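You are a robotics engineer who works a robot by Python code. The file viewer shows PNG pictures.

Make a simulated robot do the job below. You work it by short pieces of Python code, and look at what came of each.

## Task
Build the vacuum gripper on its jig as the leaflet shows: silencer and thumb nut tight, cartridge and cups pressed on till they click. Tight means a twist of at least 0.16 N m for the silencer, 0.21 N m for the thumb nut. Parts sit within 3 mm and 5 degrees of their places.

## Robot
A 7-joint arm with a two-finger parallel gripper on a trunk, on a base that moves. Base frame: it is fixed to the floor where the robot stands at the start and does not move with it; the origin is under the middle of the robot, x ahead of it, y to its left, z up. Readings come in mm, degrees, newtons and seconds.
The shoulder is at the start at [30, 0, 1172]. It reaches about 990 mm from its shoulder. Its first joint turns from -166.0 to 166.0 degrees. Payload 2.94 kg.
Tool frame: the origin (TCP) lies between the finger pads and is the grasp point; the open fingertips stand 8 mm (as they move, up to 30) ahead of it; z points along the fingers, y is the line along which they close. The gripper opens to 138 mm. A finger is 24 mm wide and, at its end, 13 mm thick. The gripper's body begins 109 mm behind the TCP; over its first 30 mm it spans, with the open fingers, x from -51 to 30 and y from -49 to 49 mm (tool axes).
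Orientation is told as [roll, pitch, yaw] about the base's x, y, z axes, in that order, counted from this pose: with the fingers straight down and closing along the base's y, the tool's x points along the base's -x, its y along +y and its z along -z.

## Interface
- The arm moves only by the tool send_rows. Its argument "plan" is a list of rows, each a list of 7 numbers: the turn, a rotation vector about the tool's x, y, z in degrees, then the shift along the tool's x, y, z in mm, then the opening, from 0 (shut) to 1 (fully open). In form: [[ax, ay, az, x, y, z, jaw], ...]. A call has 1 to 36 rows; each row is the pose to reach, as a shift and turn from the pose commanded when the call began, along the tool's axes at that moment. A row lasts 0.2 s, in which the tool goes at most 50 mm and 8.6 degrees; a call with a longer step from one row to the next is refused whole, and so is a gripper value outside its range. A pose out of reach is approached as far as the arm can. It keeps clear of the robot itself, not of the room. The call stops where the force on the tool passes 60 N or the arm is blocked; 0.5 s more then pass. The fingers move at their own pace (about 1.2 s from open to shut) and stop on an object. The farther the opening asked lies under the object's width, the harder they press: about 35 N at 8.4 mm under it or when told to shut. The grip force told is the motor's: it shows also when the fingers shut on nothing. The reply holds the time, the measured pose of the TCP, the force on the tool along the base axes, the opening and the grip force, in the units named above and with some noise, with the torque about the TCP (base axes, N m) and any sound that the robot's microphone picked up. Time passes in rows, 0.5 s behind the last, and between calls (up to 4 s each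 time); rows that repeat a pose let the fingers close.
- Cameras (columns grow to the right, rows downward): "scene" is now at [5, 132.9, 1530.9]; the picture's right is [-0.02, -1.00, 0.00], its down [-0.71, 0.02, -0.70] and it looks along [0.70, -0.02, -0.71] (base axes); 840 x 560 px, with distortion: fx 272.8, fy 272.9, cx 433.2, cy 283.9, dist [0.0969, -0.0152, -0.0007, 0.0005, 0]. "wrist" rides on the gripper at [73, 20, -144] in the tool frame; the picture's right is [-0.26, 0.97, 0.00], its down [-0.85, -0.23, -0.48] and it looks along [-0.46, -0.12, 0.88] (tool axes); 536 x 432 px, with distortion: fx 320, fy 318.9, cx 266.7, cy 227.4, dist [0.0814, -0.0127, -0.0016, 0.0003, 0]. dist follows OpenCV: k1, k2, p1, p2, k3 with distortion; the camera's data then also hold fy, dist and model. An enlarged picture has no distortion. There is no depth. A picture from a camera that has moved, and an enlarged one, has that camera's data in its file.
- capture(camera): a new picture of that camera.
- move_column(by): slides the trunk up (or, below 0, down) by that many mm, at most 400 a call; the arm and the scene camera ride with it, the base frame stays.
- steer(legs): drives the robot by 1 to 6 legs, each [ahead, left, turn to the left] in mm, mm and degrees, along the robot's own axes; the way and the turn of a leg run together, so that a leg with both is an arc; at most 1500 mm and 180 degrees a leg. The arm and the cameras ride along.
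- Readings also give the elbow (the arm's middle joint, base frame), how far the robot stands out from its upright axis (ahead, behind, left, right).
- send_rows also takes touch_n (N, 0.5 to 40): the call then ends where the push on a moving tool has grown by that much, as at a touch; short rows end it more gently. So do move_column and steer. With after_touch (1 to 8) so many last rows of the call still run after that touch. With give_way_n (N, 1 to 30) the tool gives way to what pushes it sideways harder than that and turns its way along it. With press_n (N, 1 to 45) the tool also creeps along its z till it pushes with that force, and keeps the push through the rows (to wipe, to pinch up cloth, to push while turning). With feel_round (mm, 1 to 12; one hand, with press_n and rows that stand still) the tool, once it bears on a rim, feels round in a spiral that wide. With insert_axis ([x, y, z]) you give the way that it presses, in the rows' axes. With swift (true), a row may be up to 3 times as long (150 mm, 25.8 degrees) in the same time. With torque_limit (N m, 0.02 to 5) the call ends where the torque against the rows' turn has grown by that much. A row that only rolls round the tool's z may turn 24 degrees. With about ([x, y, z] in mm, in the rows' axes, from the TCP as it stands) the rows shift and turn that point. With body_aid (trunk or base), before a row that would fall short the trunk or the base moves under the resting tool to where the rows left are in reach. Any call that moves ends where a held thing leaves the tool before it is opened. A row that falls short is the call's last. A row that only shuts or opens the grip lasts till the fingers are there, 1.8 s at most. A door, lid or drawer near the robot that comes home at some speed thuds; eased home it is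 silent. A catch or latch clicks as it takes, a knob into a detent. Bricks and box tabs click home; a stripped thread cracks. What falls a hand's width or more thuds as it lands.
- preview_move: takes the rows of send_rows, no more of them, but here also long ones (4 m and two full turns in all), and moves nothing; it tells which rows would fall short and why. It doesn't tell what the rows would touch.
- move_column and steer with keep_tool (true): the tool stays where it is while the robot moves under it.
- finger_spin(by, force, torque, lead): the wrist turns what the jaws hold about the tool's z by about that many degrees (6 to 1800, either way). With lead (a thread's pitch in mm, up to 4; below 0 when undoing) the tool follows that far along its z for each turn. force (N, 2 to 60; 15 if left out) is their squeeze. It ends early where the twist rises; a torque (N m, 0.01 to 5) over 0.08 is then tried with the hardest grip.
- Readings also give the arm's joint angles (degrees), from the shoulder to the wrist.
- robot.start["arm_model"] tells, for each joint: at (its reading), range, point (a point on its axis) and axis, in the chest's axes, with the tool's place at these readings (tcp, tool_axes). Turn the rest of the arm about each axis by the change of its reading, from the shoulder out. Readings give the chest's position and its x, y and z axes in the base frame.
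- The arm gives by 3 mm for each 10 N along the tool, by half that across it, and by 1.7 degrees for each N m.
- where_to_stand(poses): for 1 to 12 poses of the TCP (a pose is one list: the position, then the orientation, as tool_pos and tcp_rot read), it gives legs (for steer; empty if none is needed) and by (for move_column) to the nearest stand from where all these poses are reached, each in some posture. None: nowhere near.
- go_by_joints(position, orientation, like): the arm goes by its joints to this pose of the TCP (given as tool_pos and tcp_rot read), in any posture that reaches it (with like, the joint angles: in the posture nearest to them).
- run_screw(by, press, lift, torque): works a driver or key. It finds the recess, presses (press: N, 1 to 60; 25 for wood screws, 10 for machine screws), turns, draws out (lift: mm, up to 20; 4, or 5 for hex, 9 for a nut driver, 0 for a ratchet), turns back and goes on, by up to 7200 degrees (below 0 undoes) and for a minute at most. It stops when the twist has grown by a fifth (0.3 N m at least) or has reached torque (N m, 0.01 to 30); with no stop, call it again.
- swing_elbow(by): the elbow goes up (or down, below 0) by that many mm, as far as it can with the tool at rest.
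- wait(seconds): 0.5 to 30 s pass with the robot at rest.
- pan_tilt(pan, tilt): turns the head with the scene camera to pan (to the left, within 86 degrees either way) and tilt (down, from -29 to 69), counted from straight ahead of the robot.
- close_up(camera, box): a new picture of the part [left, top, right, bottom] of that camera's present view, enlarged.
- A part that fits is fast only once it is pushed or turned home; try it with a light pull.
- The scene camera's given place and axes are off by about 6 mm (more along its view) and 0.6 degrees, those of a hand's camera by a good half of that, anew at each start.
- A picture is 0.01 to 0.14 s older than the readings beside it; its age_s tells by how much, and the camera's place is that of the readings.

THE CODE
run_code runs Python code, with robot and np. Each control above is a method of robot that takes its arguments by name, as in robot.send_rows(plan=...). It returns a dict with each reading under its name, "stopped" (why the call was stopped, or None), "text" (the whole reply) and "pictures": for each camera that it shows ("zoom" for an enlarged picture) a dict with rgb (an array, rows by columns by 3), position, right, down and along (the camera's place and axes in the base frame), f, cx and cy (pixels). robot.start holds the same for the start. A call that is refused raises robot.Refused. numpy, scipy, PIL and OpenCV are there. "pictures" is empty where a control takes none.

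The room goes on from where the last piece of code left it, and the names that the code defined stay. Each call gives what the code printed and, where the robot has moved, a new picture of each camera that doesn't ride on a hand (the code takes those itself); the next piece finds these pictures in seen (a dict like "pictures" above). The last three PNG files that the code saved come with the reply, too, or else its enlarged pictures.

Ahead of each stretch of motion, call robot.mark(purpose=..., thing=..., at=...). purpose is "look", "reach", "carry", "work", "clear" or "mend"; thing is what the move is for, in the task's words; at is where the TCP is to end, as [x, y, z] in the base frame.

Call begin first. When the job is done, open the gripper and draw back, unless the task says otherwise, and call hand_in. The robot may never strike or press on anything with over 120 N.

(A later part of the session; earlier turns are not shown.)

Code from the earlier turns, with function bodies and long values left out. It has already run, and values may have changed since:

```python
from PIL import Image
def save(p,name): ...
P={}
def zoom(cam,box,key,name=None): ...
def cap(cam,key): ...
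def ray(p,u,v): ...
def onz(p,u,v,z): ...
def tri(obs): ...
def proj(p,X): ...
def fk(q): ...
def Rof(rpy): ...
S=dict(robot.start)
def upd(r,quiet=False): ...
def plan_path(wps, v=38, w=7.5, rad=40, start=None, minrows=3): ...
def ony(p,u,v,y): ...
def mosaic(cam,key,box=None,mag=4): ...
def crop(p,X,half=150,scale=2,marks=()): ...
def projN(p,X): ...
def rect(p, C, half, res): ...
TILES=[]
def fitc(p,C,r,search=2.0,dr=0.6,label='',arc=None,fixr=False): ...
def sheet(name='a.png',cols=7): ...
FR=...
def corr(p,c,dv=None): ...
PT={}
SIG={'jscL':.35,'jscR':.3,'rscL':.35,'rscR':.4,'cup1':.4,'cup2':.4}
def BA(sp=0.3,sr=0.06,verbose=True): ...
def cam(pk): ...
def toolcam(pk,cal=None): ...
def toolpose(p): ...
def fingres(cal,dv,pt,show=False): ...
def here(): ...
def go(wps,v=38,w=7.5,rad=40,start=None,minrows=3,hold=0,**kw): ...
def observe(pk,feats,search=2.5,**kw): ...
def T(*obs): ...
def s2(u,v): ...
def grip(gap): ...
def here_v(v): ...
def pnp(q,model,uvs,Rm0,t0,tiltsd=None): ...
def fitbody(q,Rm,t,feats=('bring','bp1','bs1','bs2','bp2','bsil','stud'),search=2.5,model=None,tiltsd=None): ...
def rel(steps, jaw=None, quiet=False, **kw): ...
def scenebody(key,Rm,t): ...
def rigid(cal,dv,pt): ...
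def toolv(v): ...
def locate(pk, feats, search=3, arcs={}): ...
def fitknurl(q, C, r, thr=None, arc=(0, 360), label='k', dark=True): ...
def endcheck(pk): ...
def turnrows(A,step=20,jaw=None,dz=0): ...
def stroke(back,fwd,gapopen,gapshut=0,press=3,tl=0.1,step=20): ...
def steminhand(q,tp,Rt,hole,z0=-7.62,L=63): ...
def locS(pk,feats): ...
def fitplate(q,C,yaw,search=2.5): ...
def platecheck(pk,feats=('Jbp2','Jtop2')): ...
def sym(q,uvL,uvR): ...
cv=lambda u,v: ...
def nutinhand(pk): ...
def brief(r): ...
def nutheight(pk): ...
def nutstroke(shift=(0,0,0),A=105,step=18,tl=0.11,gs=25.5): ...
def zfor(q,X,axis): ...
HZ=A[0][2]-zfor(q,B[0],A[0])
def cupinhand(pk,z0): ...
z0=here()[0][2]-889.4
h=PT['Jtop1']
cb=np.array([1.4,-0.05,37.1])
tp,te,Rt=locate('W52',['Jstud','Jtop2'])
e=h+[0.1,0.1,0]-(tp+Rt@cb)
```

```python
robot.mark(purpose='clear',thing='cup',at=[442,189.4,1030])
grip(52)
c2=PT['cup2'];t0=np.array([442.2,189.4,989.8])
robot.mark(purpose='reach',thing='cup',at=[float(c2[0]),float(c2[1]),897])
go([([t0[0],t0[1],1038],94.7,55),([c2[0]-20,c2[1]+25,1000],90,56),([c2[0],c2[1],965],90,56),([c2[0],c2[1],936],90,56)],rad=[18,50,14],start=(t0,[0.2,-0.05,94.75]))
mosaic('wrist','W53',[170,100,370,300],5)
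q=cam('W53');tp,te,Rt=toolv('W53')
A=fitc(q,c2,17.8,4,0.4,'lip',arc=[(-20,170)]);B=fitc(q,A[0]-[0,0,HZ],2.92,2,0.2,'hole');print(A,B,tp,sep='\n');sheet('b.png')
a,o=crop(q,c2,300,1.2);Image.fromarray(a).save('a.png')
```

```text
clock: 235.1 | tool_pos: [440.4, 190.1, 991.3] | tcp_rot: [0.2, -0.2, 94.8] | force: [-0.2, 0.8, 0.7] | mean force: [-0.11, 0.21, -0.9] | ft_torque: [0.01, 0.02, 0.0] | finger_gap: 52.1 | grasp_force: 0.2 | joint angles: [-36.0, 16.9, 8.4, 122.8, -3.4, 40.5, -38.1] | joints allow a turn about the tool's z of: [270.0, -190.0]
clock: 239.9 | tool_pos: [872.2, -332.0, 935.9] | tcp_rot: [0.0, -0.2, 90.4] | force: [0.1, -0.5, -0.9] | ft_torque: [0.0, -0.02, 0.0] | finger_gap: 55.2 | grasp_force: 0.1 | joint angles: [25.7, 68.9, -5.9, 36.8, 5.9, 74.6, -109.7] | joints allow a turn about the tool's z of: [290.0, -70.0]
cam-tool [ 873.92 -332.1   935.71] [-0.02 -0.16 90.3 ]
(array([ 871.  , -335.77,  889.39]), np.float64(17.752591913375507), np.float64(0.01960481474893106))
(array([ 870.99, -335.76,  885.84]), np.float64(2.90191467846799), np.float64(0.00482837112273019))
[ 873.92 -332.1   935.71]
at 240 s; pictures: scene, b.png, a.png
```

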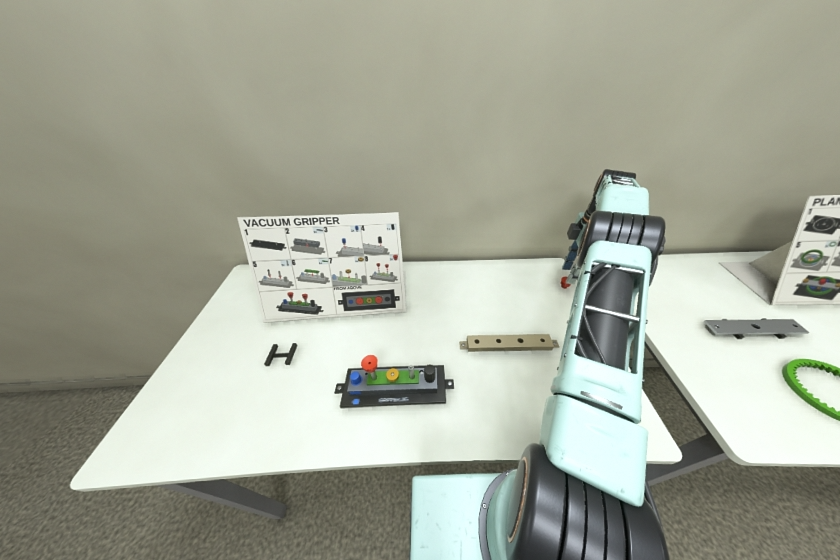

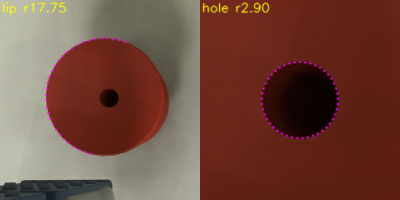

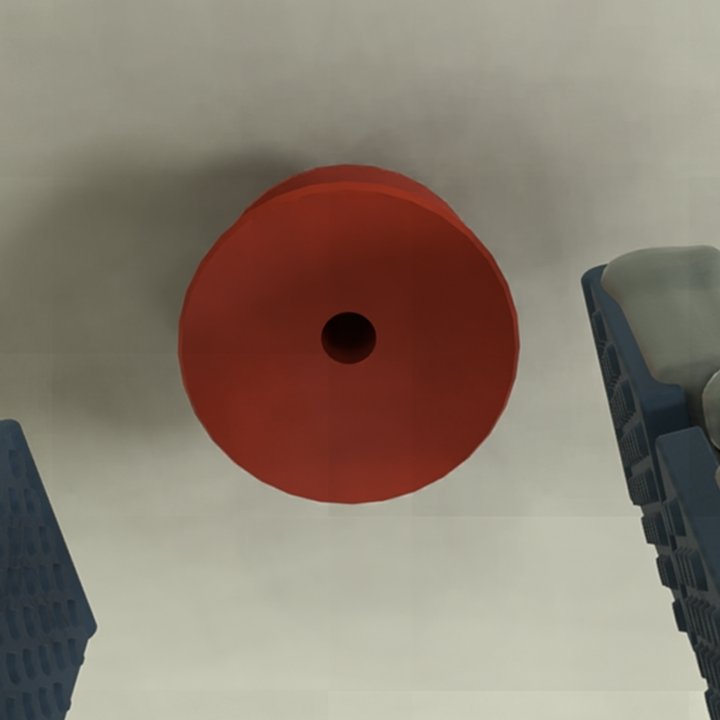

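```python
go([([A[0][0]+.1,A[0][1]+.1,918],90.3,53),([A[0][0]+.1,A[0][1]+.1,897],90.3,52)],v=16,rad=10,start=(tp,te*[.5,.5,1]))
grip(0)
mosaic('wrist','W54',[170,110,370,310],5)
z0=here()[0][2]-889.4;L_,H_,R_=cupinhand('W54',z0)
assert abs(S['finger_gap']-33)<1.5 and abs(H_[0])<3
h=PT['Jtop2'];cb=np.array([H_[0]-0.05,-0.05,z0+29.3]);t0,e0=here()
g=h-Rof([0,0,95])@cb
robot.mark(purpose='carry',thing='cup',at=[float(g[0]),float(g[1]),float(g[2]-7)])
go([([t0[0],t0[1],950],90.3,None),([640,-95,1025],93,None),([g[0],g[1],1031],95,None),([g[0],g[1],g[2]+10],95,None)],rad=[26,90,13],start=(t0,e0*[.5,.5,1]))
mosaic('wrist','W55',[110,0,400,390],5)
Image.fromarray(P['W55']['rgb'][:1950,550:2000]).resize((870,1170),Image.LANCZOS).save('a.png')
cupinhand('W55',z0);sheet('b.png',8)
```

```text
clock: 241.3 | tool_pos: [868.6, -335.6, 896.8] | tcp_rot: [0.0, -0.1, 90.5] | force: [0.2, -0.6, 0.3] | ft_torque: [0.02, 0.01, 0.01] | finger_gap: 52.3 | grasp_force: 0.0 | joint angles: [26.1, 70.8, -5.6, 39.6, 5.8, 69.8, -110.2] | joints allow a turn about the tool's z of: [290.0, -70.0]
cam-tool [ 869.19 -335.45  896.09] [-0.09 -0.13 90.37]
clock: 242.0 | tool_pos: [868.5, -335.5, 897.3] | tcp_rot: [-0.1, -0.1, 90.5] | force: [0.0, 0.4, 2.6] | mean force: [-0.15, 0.2, 0.65] | ft_torque: [0.03, 0.03, 0.03] | finger_gap: 34.3 | grasp_force: 34.6 | joint angles: [26.1, 70.7, -5.6, 39.6, 5.8, 69.7, -110.3] | joints allow a turn about the tool's z of: [290.0, -70.0]
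lip [-1.21 -0.13  9.16] 17.72 [-0.82 -0.11  9.16] 18.06 hole [-0.92 -0.14 12.71] 2.93 ridge [-1.22  0.07 26.16]
clock: 246.5 | tool_pos: [458.5, 98.3, 1005.5] | tcp_rot: [0.3, -0.1, 95.1] | force: [-0.1, 0.0, 0.5] | ft_torque: [0.02, 0.0, 0.0] | finger_gap: 34.3 | grasp_force: 34.6 | joint angles: [-22.5, 8.1, 9.8, 131.9, -1.9, 40.4, -51.3] | joints allow a turn about the tool's z of: [230.0, -120.0]
cam-tool [ 460.02   99.64 1006.15] [ 0.25  0.05 94.9 ]
lip [-1.46 -0.19  9.16] 17.51 [-0.8  -0.11  9.16] 18.1 hole [-0.92 -0.14 12.71] 2.93 ridge [-1.25 -0.23 26.16]
at 246 s; pictures: scene, a.png, b.png
```

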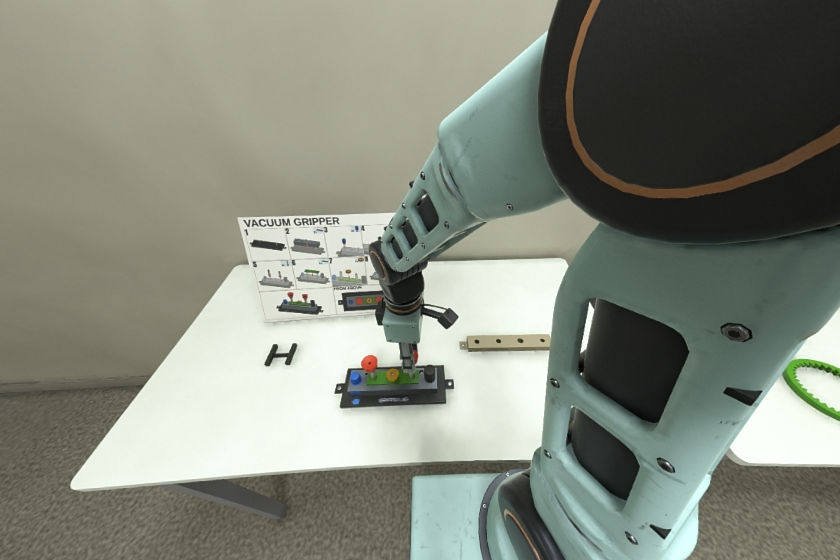

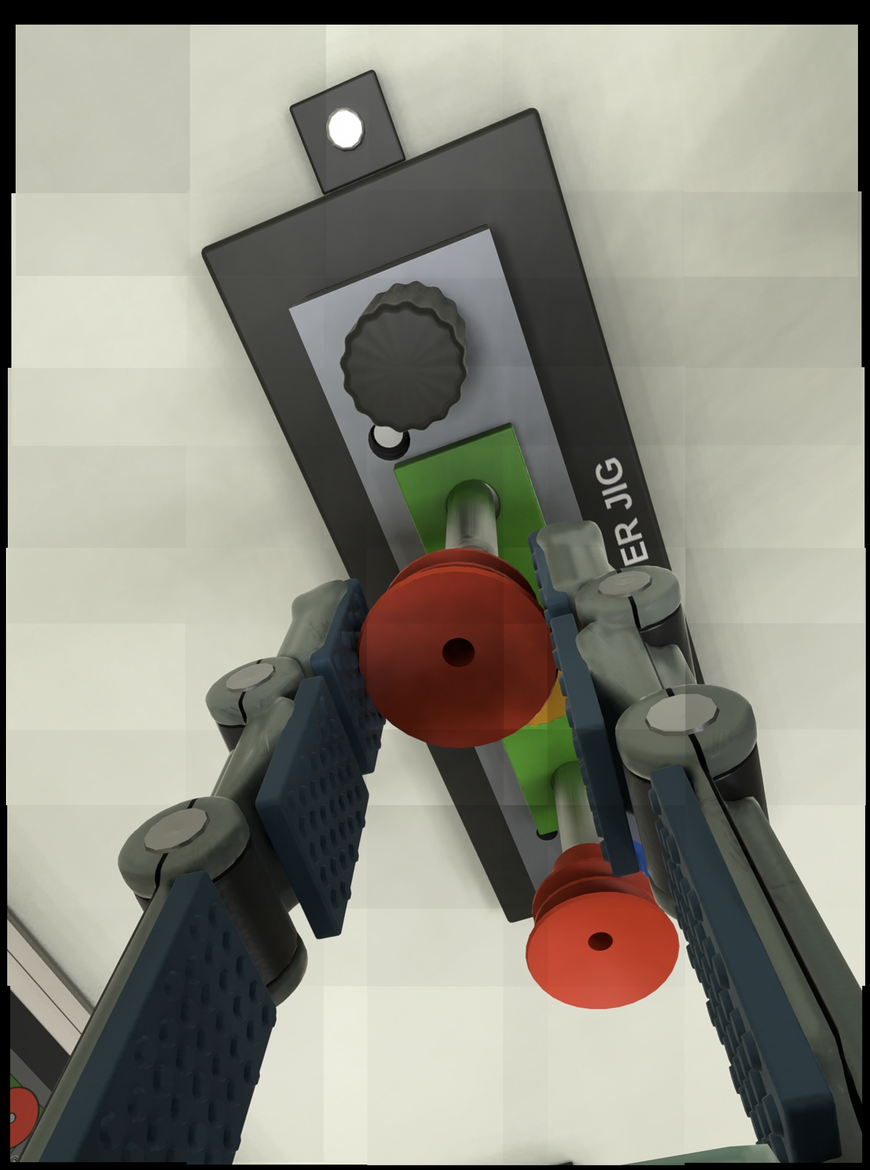

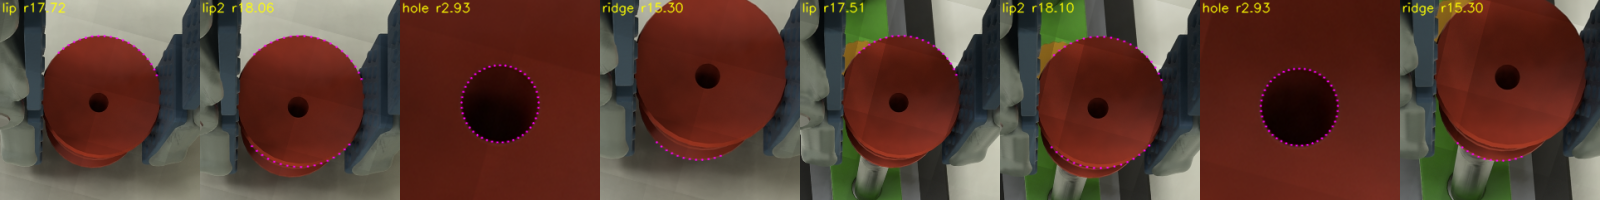

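```python
z0=8.05;L_,H_,R_=cupinhand('W55',z0);cb=np.array([H_[0]-0.05,-0.05,z0+29.3]);TILES.clear()
PT['Jc1']=np.array([442.1,188.0,977.3]);FR['Jc1']=(977,2.92);SIG['Jc1']=0.2
tp,te,Rt=locate('W55',['Jbp2','Jc1'],arcs={'Jbp2':[(0,180)]});e=h-(tp+Rt@cb);print(e)
print(fitknurl(cam('W55'),PT['Jbsil']+[0,0,40.3],13.0,arc=(-40,50)),PT['Jbsil'])
assert np.linalg.norm(e[:2])<5
dz=e[2]+2.3
rel([[e[0]*.45,e[1]*.45,dz*.35],[e[0]*.85,e[1]*.85,dz*.8],[e[0]*.85,e[1]*.85,dz]])
mosaic('wrist','W56',[190,70,390,370],5)
tp,te,Rt=locate('W56',['Jbp2','Jc1'],arcs={'Jbp2':[(0,180)]});e=h-(tp+Rt@cb);print(e)
print(fitknurl(cam('W56'),PT['Jbsil']+[0,0,40.3],13.0,arc=(-40,50)));sheet('b.png',6)
```

```text
lip [-0.92 -0.02  8.05] 17.38 [-0.22  0.12  8.05] 18.0 hole [-0.39  0.02 11.6 ] 2.91 ridge [-0.86 -0.11 25.05]
W55 dv [-0.14 -0.93 -0.2  -0.04 -0.04  0.07] max res (sd) 1.2
tool [ 459.9    98.63 1005.91] [ 0.21  0.09 94.97]
[-2.39  0.52 -9.75]
(array([464.36,  57.65, 940.24]), np.float64(13.02), 16, np.float64(0.36), np.float64(7.14)) [464.63  57.65 899.94]
clock: 247.4 | tool_pos: [455.3, 97.2, 996.3] | tcp_rot: [0.3, 0.0, 95.1] | force: [0.1, 0.2, 0.5] | ft_torque: [-0.02, 0.03, 0.0] | finger_gap: 34.3 | grasp_force: 35.0 | joint angles: [-22.7, 8.7, 9.9, 132.9, -2.2, 38.8, -50.7] | joints allow a turn about the tool's z of: [230.0, -130.0]
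cam-tool [456.65  98.2  998.08] [ 0.21  0.11 94.97]
W56 dv [-0.41 -0.28 -0.18 -0.02 -0.01  0.05] max res (sd) 0.7
tool [456.22  97.89 997.88] [ 0.19  0.13 95.02]
[ 1.28  1.28 -1.72]
(array([464.44,  57.63, 940.24]), np.float64(12.99), 16, np.float64(0.36), np.float64(7.23))
at 247 s; pictures: scene, b.png
```

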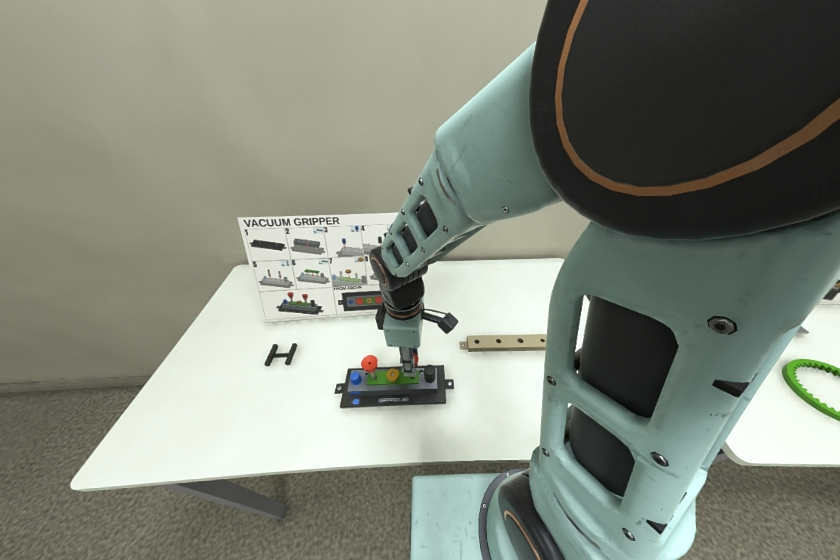

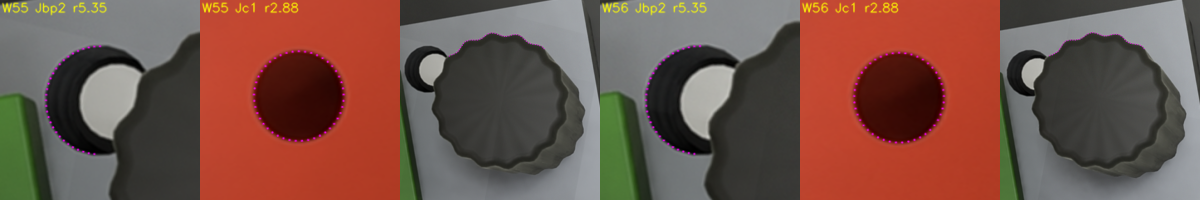

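```python
robot.mark(purpose='work',thing='cup',at=[457.4,99.2,989])
rel([[1.1,1.1,0]]*6,press_n=4)
mosaic('wrist','W57',[190,70,390,370],5)
tp,te,Rt=locate('W57',['Jbp2','Jc1'],arcs={'Jbp2':[(0,180)]});e=h-(tp+Rt@cb);print(e);L2,H2,R2=cupinhand('W57',z0);sheet('b.png',6)
```

```text
clock: 248.9 | tool_pos: [457.1, 99.9, 989.7] | tcp_rot: [0.2, 0.0, 95.1] | force: [0.0, -0.3, 0.0] | mean force: [0.25, 0.19, -0.44] | ft_torque: [0.0, 0.01, -0.01] | finger_gap: 34.3 | grasp_force: 35.1 | joint angles: [-22.8, 10.1, 9.8, 132.8, -2.6, 37.5, -50.3] | joints allow a turn about the tool's z of: [230.0, -130.0]
cam-tool [457.75 100.8  990.13] [ 0.27 -0.01 94.91]
W57 dv [ 0.58 -1.34  0.24 -0.04 -0.08  0.06] max res (sd) 1.3
tool [458.46  99.37 990.33] [ 0.19  0.03 94.97]
[-0.96 -0.27  5.83]
lip [-0.74  0.03  8.05] 17.55 [-0.24  0.13  8.05] 18.01 hole [-0.38  0.03 11.6 ] 2.91 ridge [-0.77 -0.17 25.05]
at 249 s; pictures: scene, b.png
```

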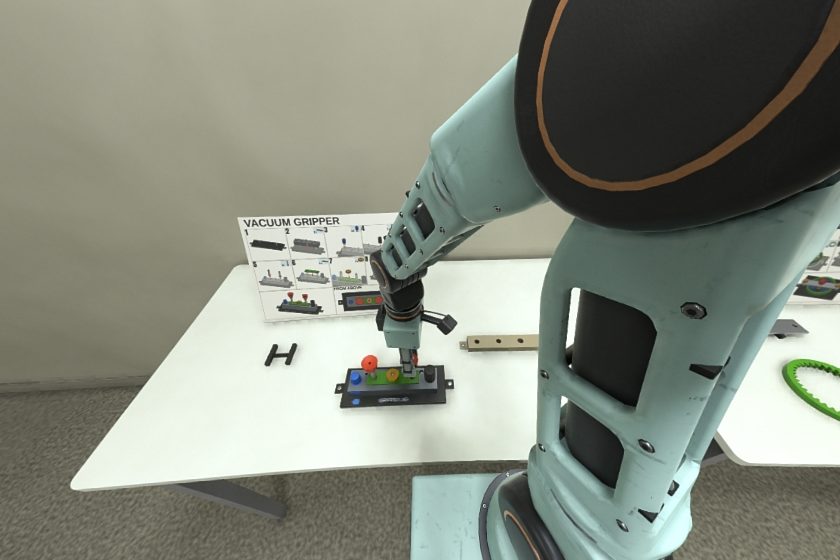

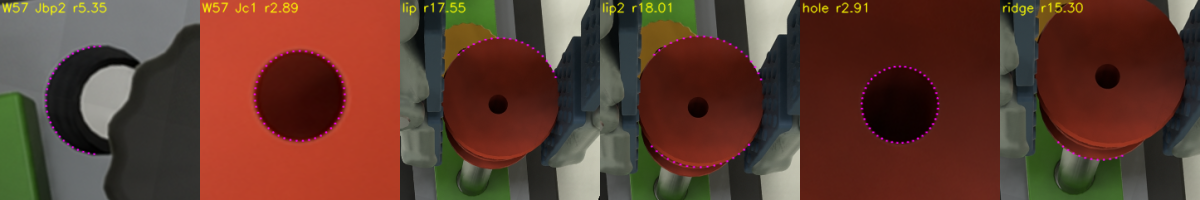

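```python
r=rel([[-0.6,-0.15,0]]*6,press_n=20)
if 'snap' in r['text']:
    up=(S['force'][2]+2.3)*0.375
    r=rel([[0,0,3],[0,0,6.5],[0,0,up],[0,0,up],[0,0,up]])
mosaic('wrist','W58',[190,70,390,370],5)
tp,te,Rt=locate('W58',['Jbp2','Jc1'],arcs={'Jbp2':[(0,180)]});e=h-(tp+Rt@cb);print(e);L2,H2,R2=cupinhand('W58',z0);sheet('b.png',6)
```

```text
clock: 250.3 | tool_pos: [455.2, 98.6, 989.3] | tcp_rot: [-0.1, -0.1, 95.0] | force: [-0.7, -1.2, 21.7] | mean force: [-0.96, -1.49, 19.13] | ft_torque: [0.02, 0.02, -0.03] | finger_gap: 34.3 | grasp_force: 34.9 | joint angles: [-22.9, 10.3, 9.8, 133.1, -2.8, 36.8, -50.0] | joints allow a turn about the tool's z of: [290.0, -180.0] | heard: snap
cam-tool [456.63  99.31 989.11] [-0.04 -0.15 94.89]
clock: 251.4 | tool_pos: [455.2, 98.6, 989.3] | tcp_rot: [-0.1, -0.1, 95.1] | force: [-0.3, 0.0, -3.2] | mean force: [-0.18, 0.19, -3.55] | ft_torque: [0.07, -0.19, -0.04] | finger_gap: 34.3 | grasp_force: 35.2 | joint angles: [-22.8, 10.0, 9.9, 133.3, -2.7, 36.9, -50.1] | joints allow a turn about the tool's z of: [230.0, -130.0]
cam-tool [456.74  99.39 989.13] [ 0.02 -0.1  94.93]
W58 dv [ 0.74 -0.3  -0.28 -0.02 -0.07  0.04] max res (sd) 0.7
tool [457.59  99.05 988.83] [-0.05 -0.08 94.97]
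[-0.23 -0.03  7.32]
lip [-1.02 -0.2   8.05] 17.53 [-0.53 -0.01  8.05] 18.0 hole [-0.6  -0.07 11.6 ] 2.92 ridge [-0.93 -0.43 25.05]
at 251 s; pictures: scene, b.png
```

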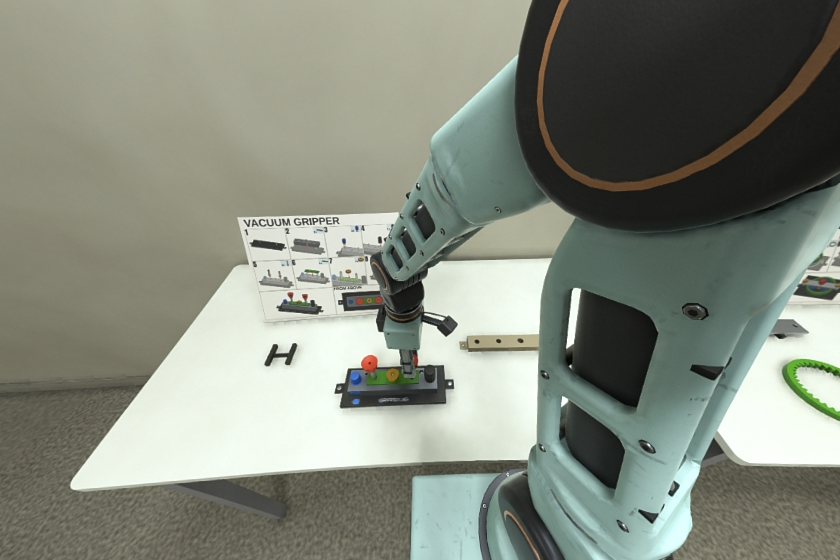

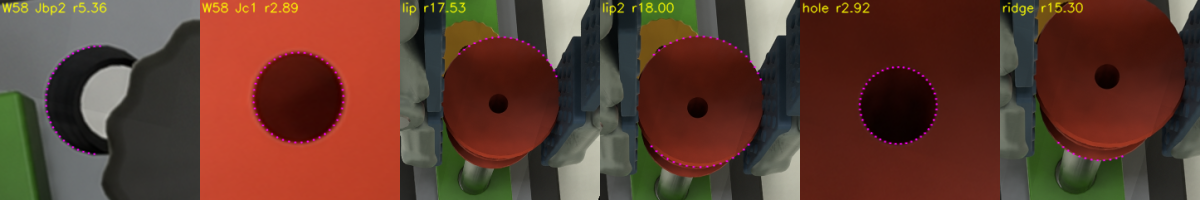

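```python
robot.mark(purpose='clear',thing='cup',at=[520,-10,1085])
grip(54)
t0=np.array([457.6,99.0,990.0])
go([([t0[0],t0[1],1045],95,62),([520,-10,1085],95,138)],rad=22,start=(t0,[0,0,95]))
mosaic('wrist','W59',[150,100,480,390],5)
mosaic('scene','S59',[240,200,590,420],6)
a,o=crop(cam('W59'),PT['Jstud'],450,1.1);Image.fromarray(a).save('a.png')
a,o=crop(cam('S59'),PT['Jstud'],380,1.5);Image.fromarray(a[250:850]).save('b.png')
locS('S59',['jscL','jscR','jdot'])
for f,X,r_ in(('cupL',PT['Jbs1']+[0,0,77.4],2.92),('cupR',PT['Jbs2']+[0,0,77.4],2.92),('stud',PT['Jstud'],3.05)):
    ob=[(k,*projN(cam(k),fitc(cam(k),X,r_,3,0.2,f)[0])) for k in('W59','S59')];Y,res=T(*ob);print(f,Y,Y-X,res)
sheet('c.png',9)
```

```text
clock: 252.2 | tool_pos: [455.7, 99.8, 990.2] | tcp_rot: [-0.1, -0.1, 95.1] | force: [0.1, -0.1, 0.7] | mean force: [-0.24, 0.14, -0.98] | ft_torque: [0.03, 0.0, 0.01] | finger_gap: 54.2 | grasp_force: 0.2 | joint angles: [-22.8, 9.9, 9.9, 133.2, -2.7, 37.0, -50.1] | joints allow a turn about the tool's z of: [230.0, -130.0]
clock: 256.2 | tool_pos: [518.3, -9.0, 1085.3] | tcp_rot: [-0.1, 0.2, 95.2] | force: [0.2, -0.2, -0.2] | ft_torque: [-0.04, -0.01, 0.0] | finger_gap: 137.5 | grasp_force: 0.0 | joint angles: [80.3, 18.0, 100.6, 127.1, -21.2, 58.1, -52.6] | joints allow a turn about the tool's z of: [240.0, -170.0]
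cam-tool [ 518.28  -10.45 1085.35] [-0.04  0.29 95.07]
[-0.04  0.05  0.02  0.    0.   -0.01]
cupL [441.71 188.63 976.19] [ 0.17  0.43 -1.07] [0.66, 0.66]
cupR [456.82  99.94 976.31] [-0.37  0.11 -1.  ] [0.7, 0.7]
stud [450.97 145.68 918.28] [ 1.61  1.72 -4.62] [0.22, 0.22]
at 256 s; pictures: scene, a.png, b.png, c.png
```

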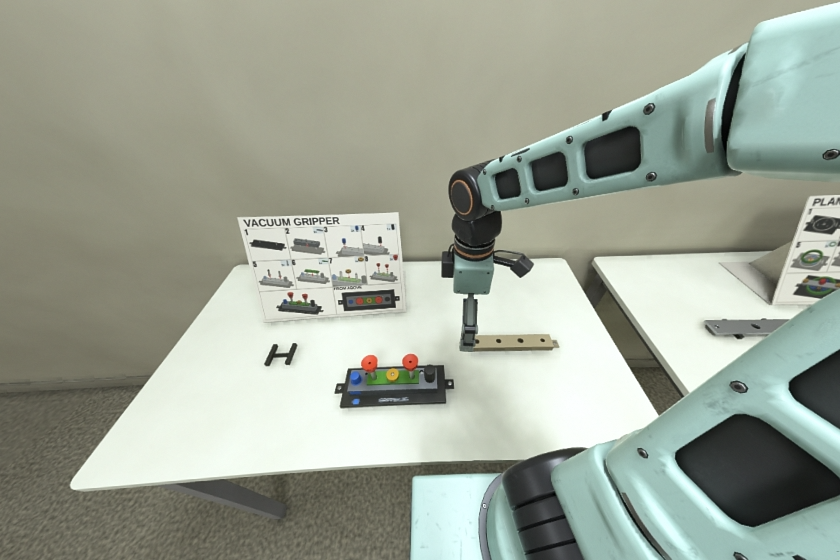

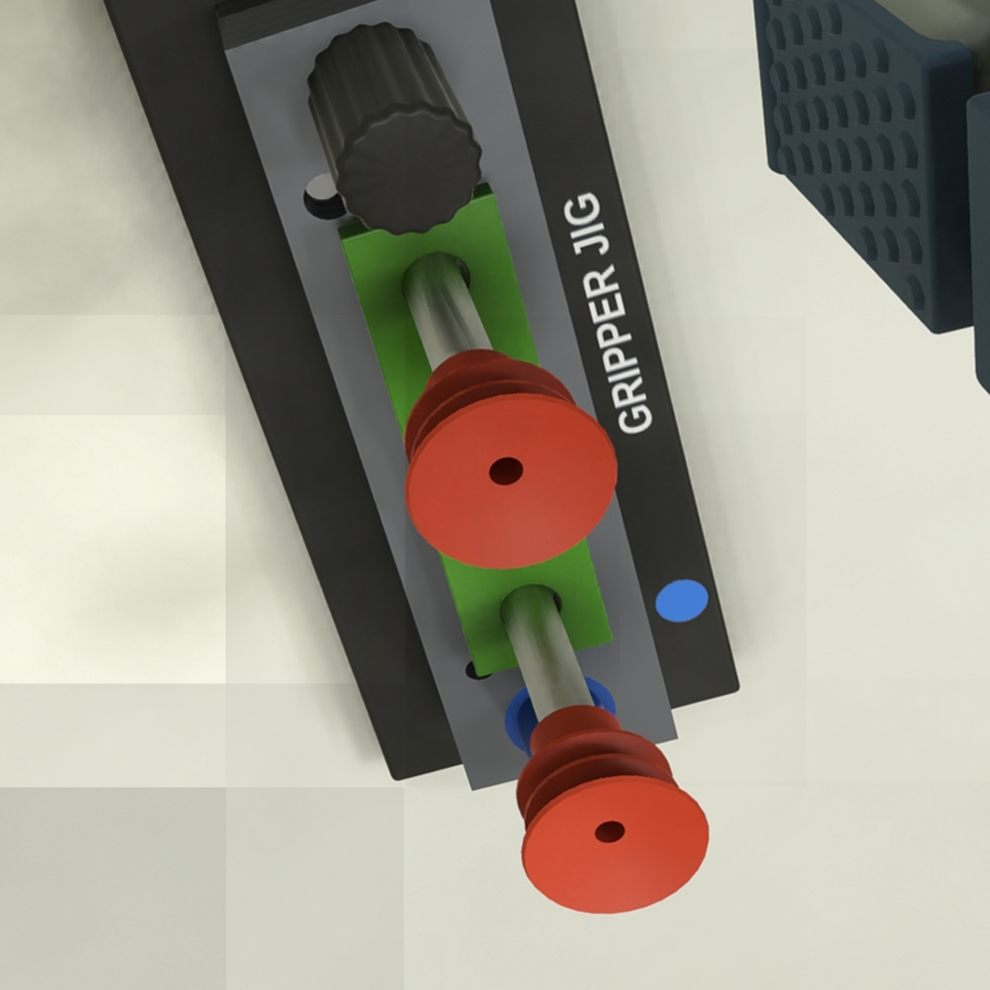

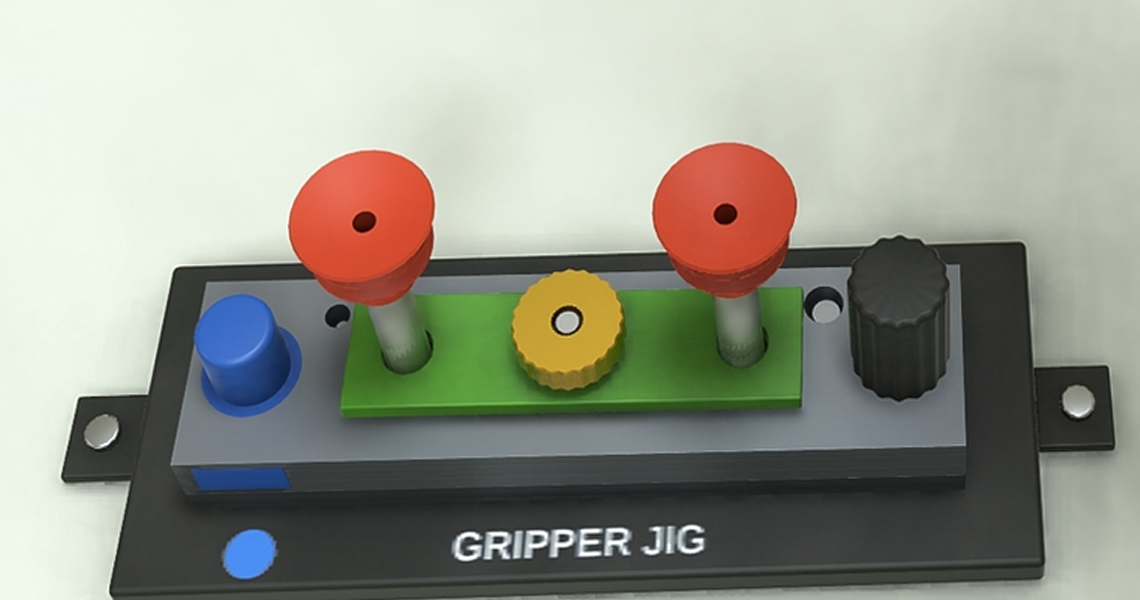

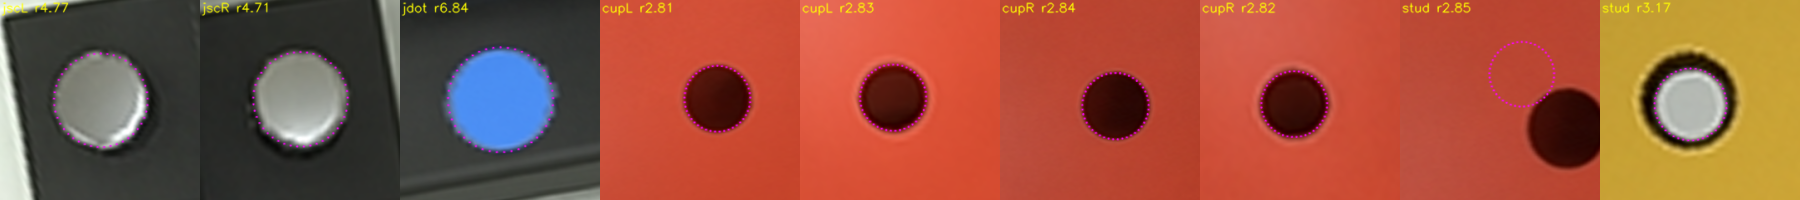

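Request:
hand_in()

```text
Handed in.
```

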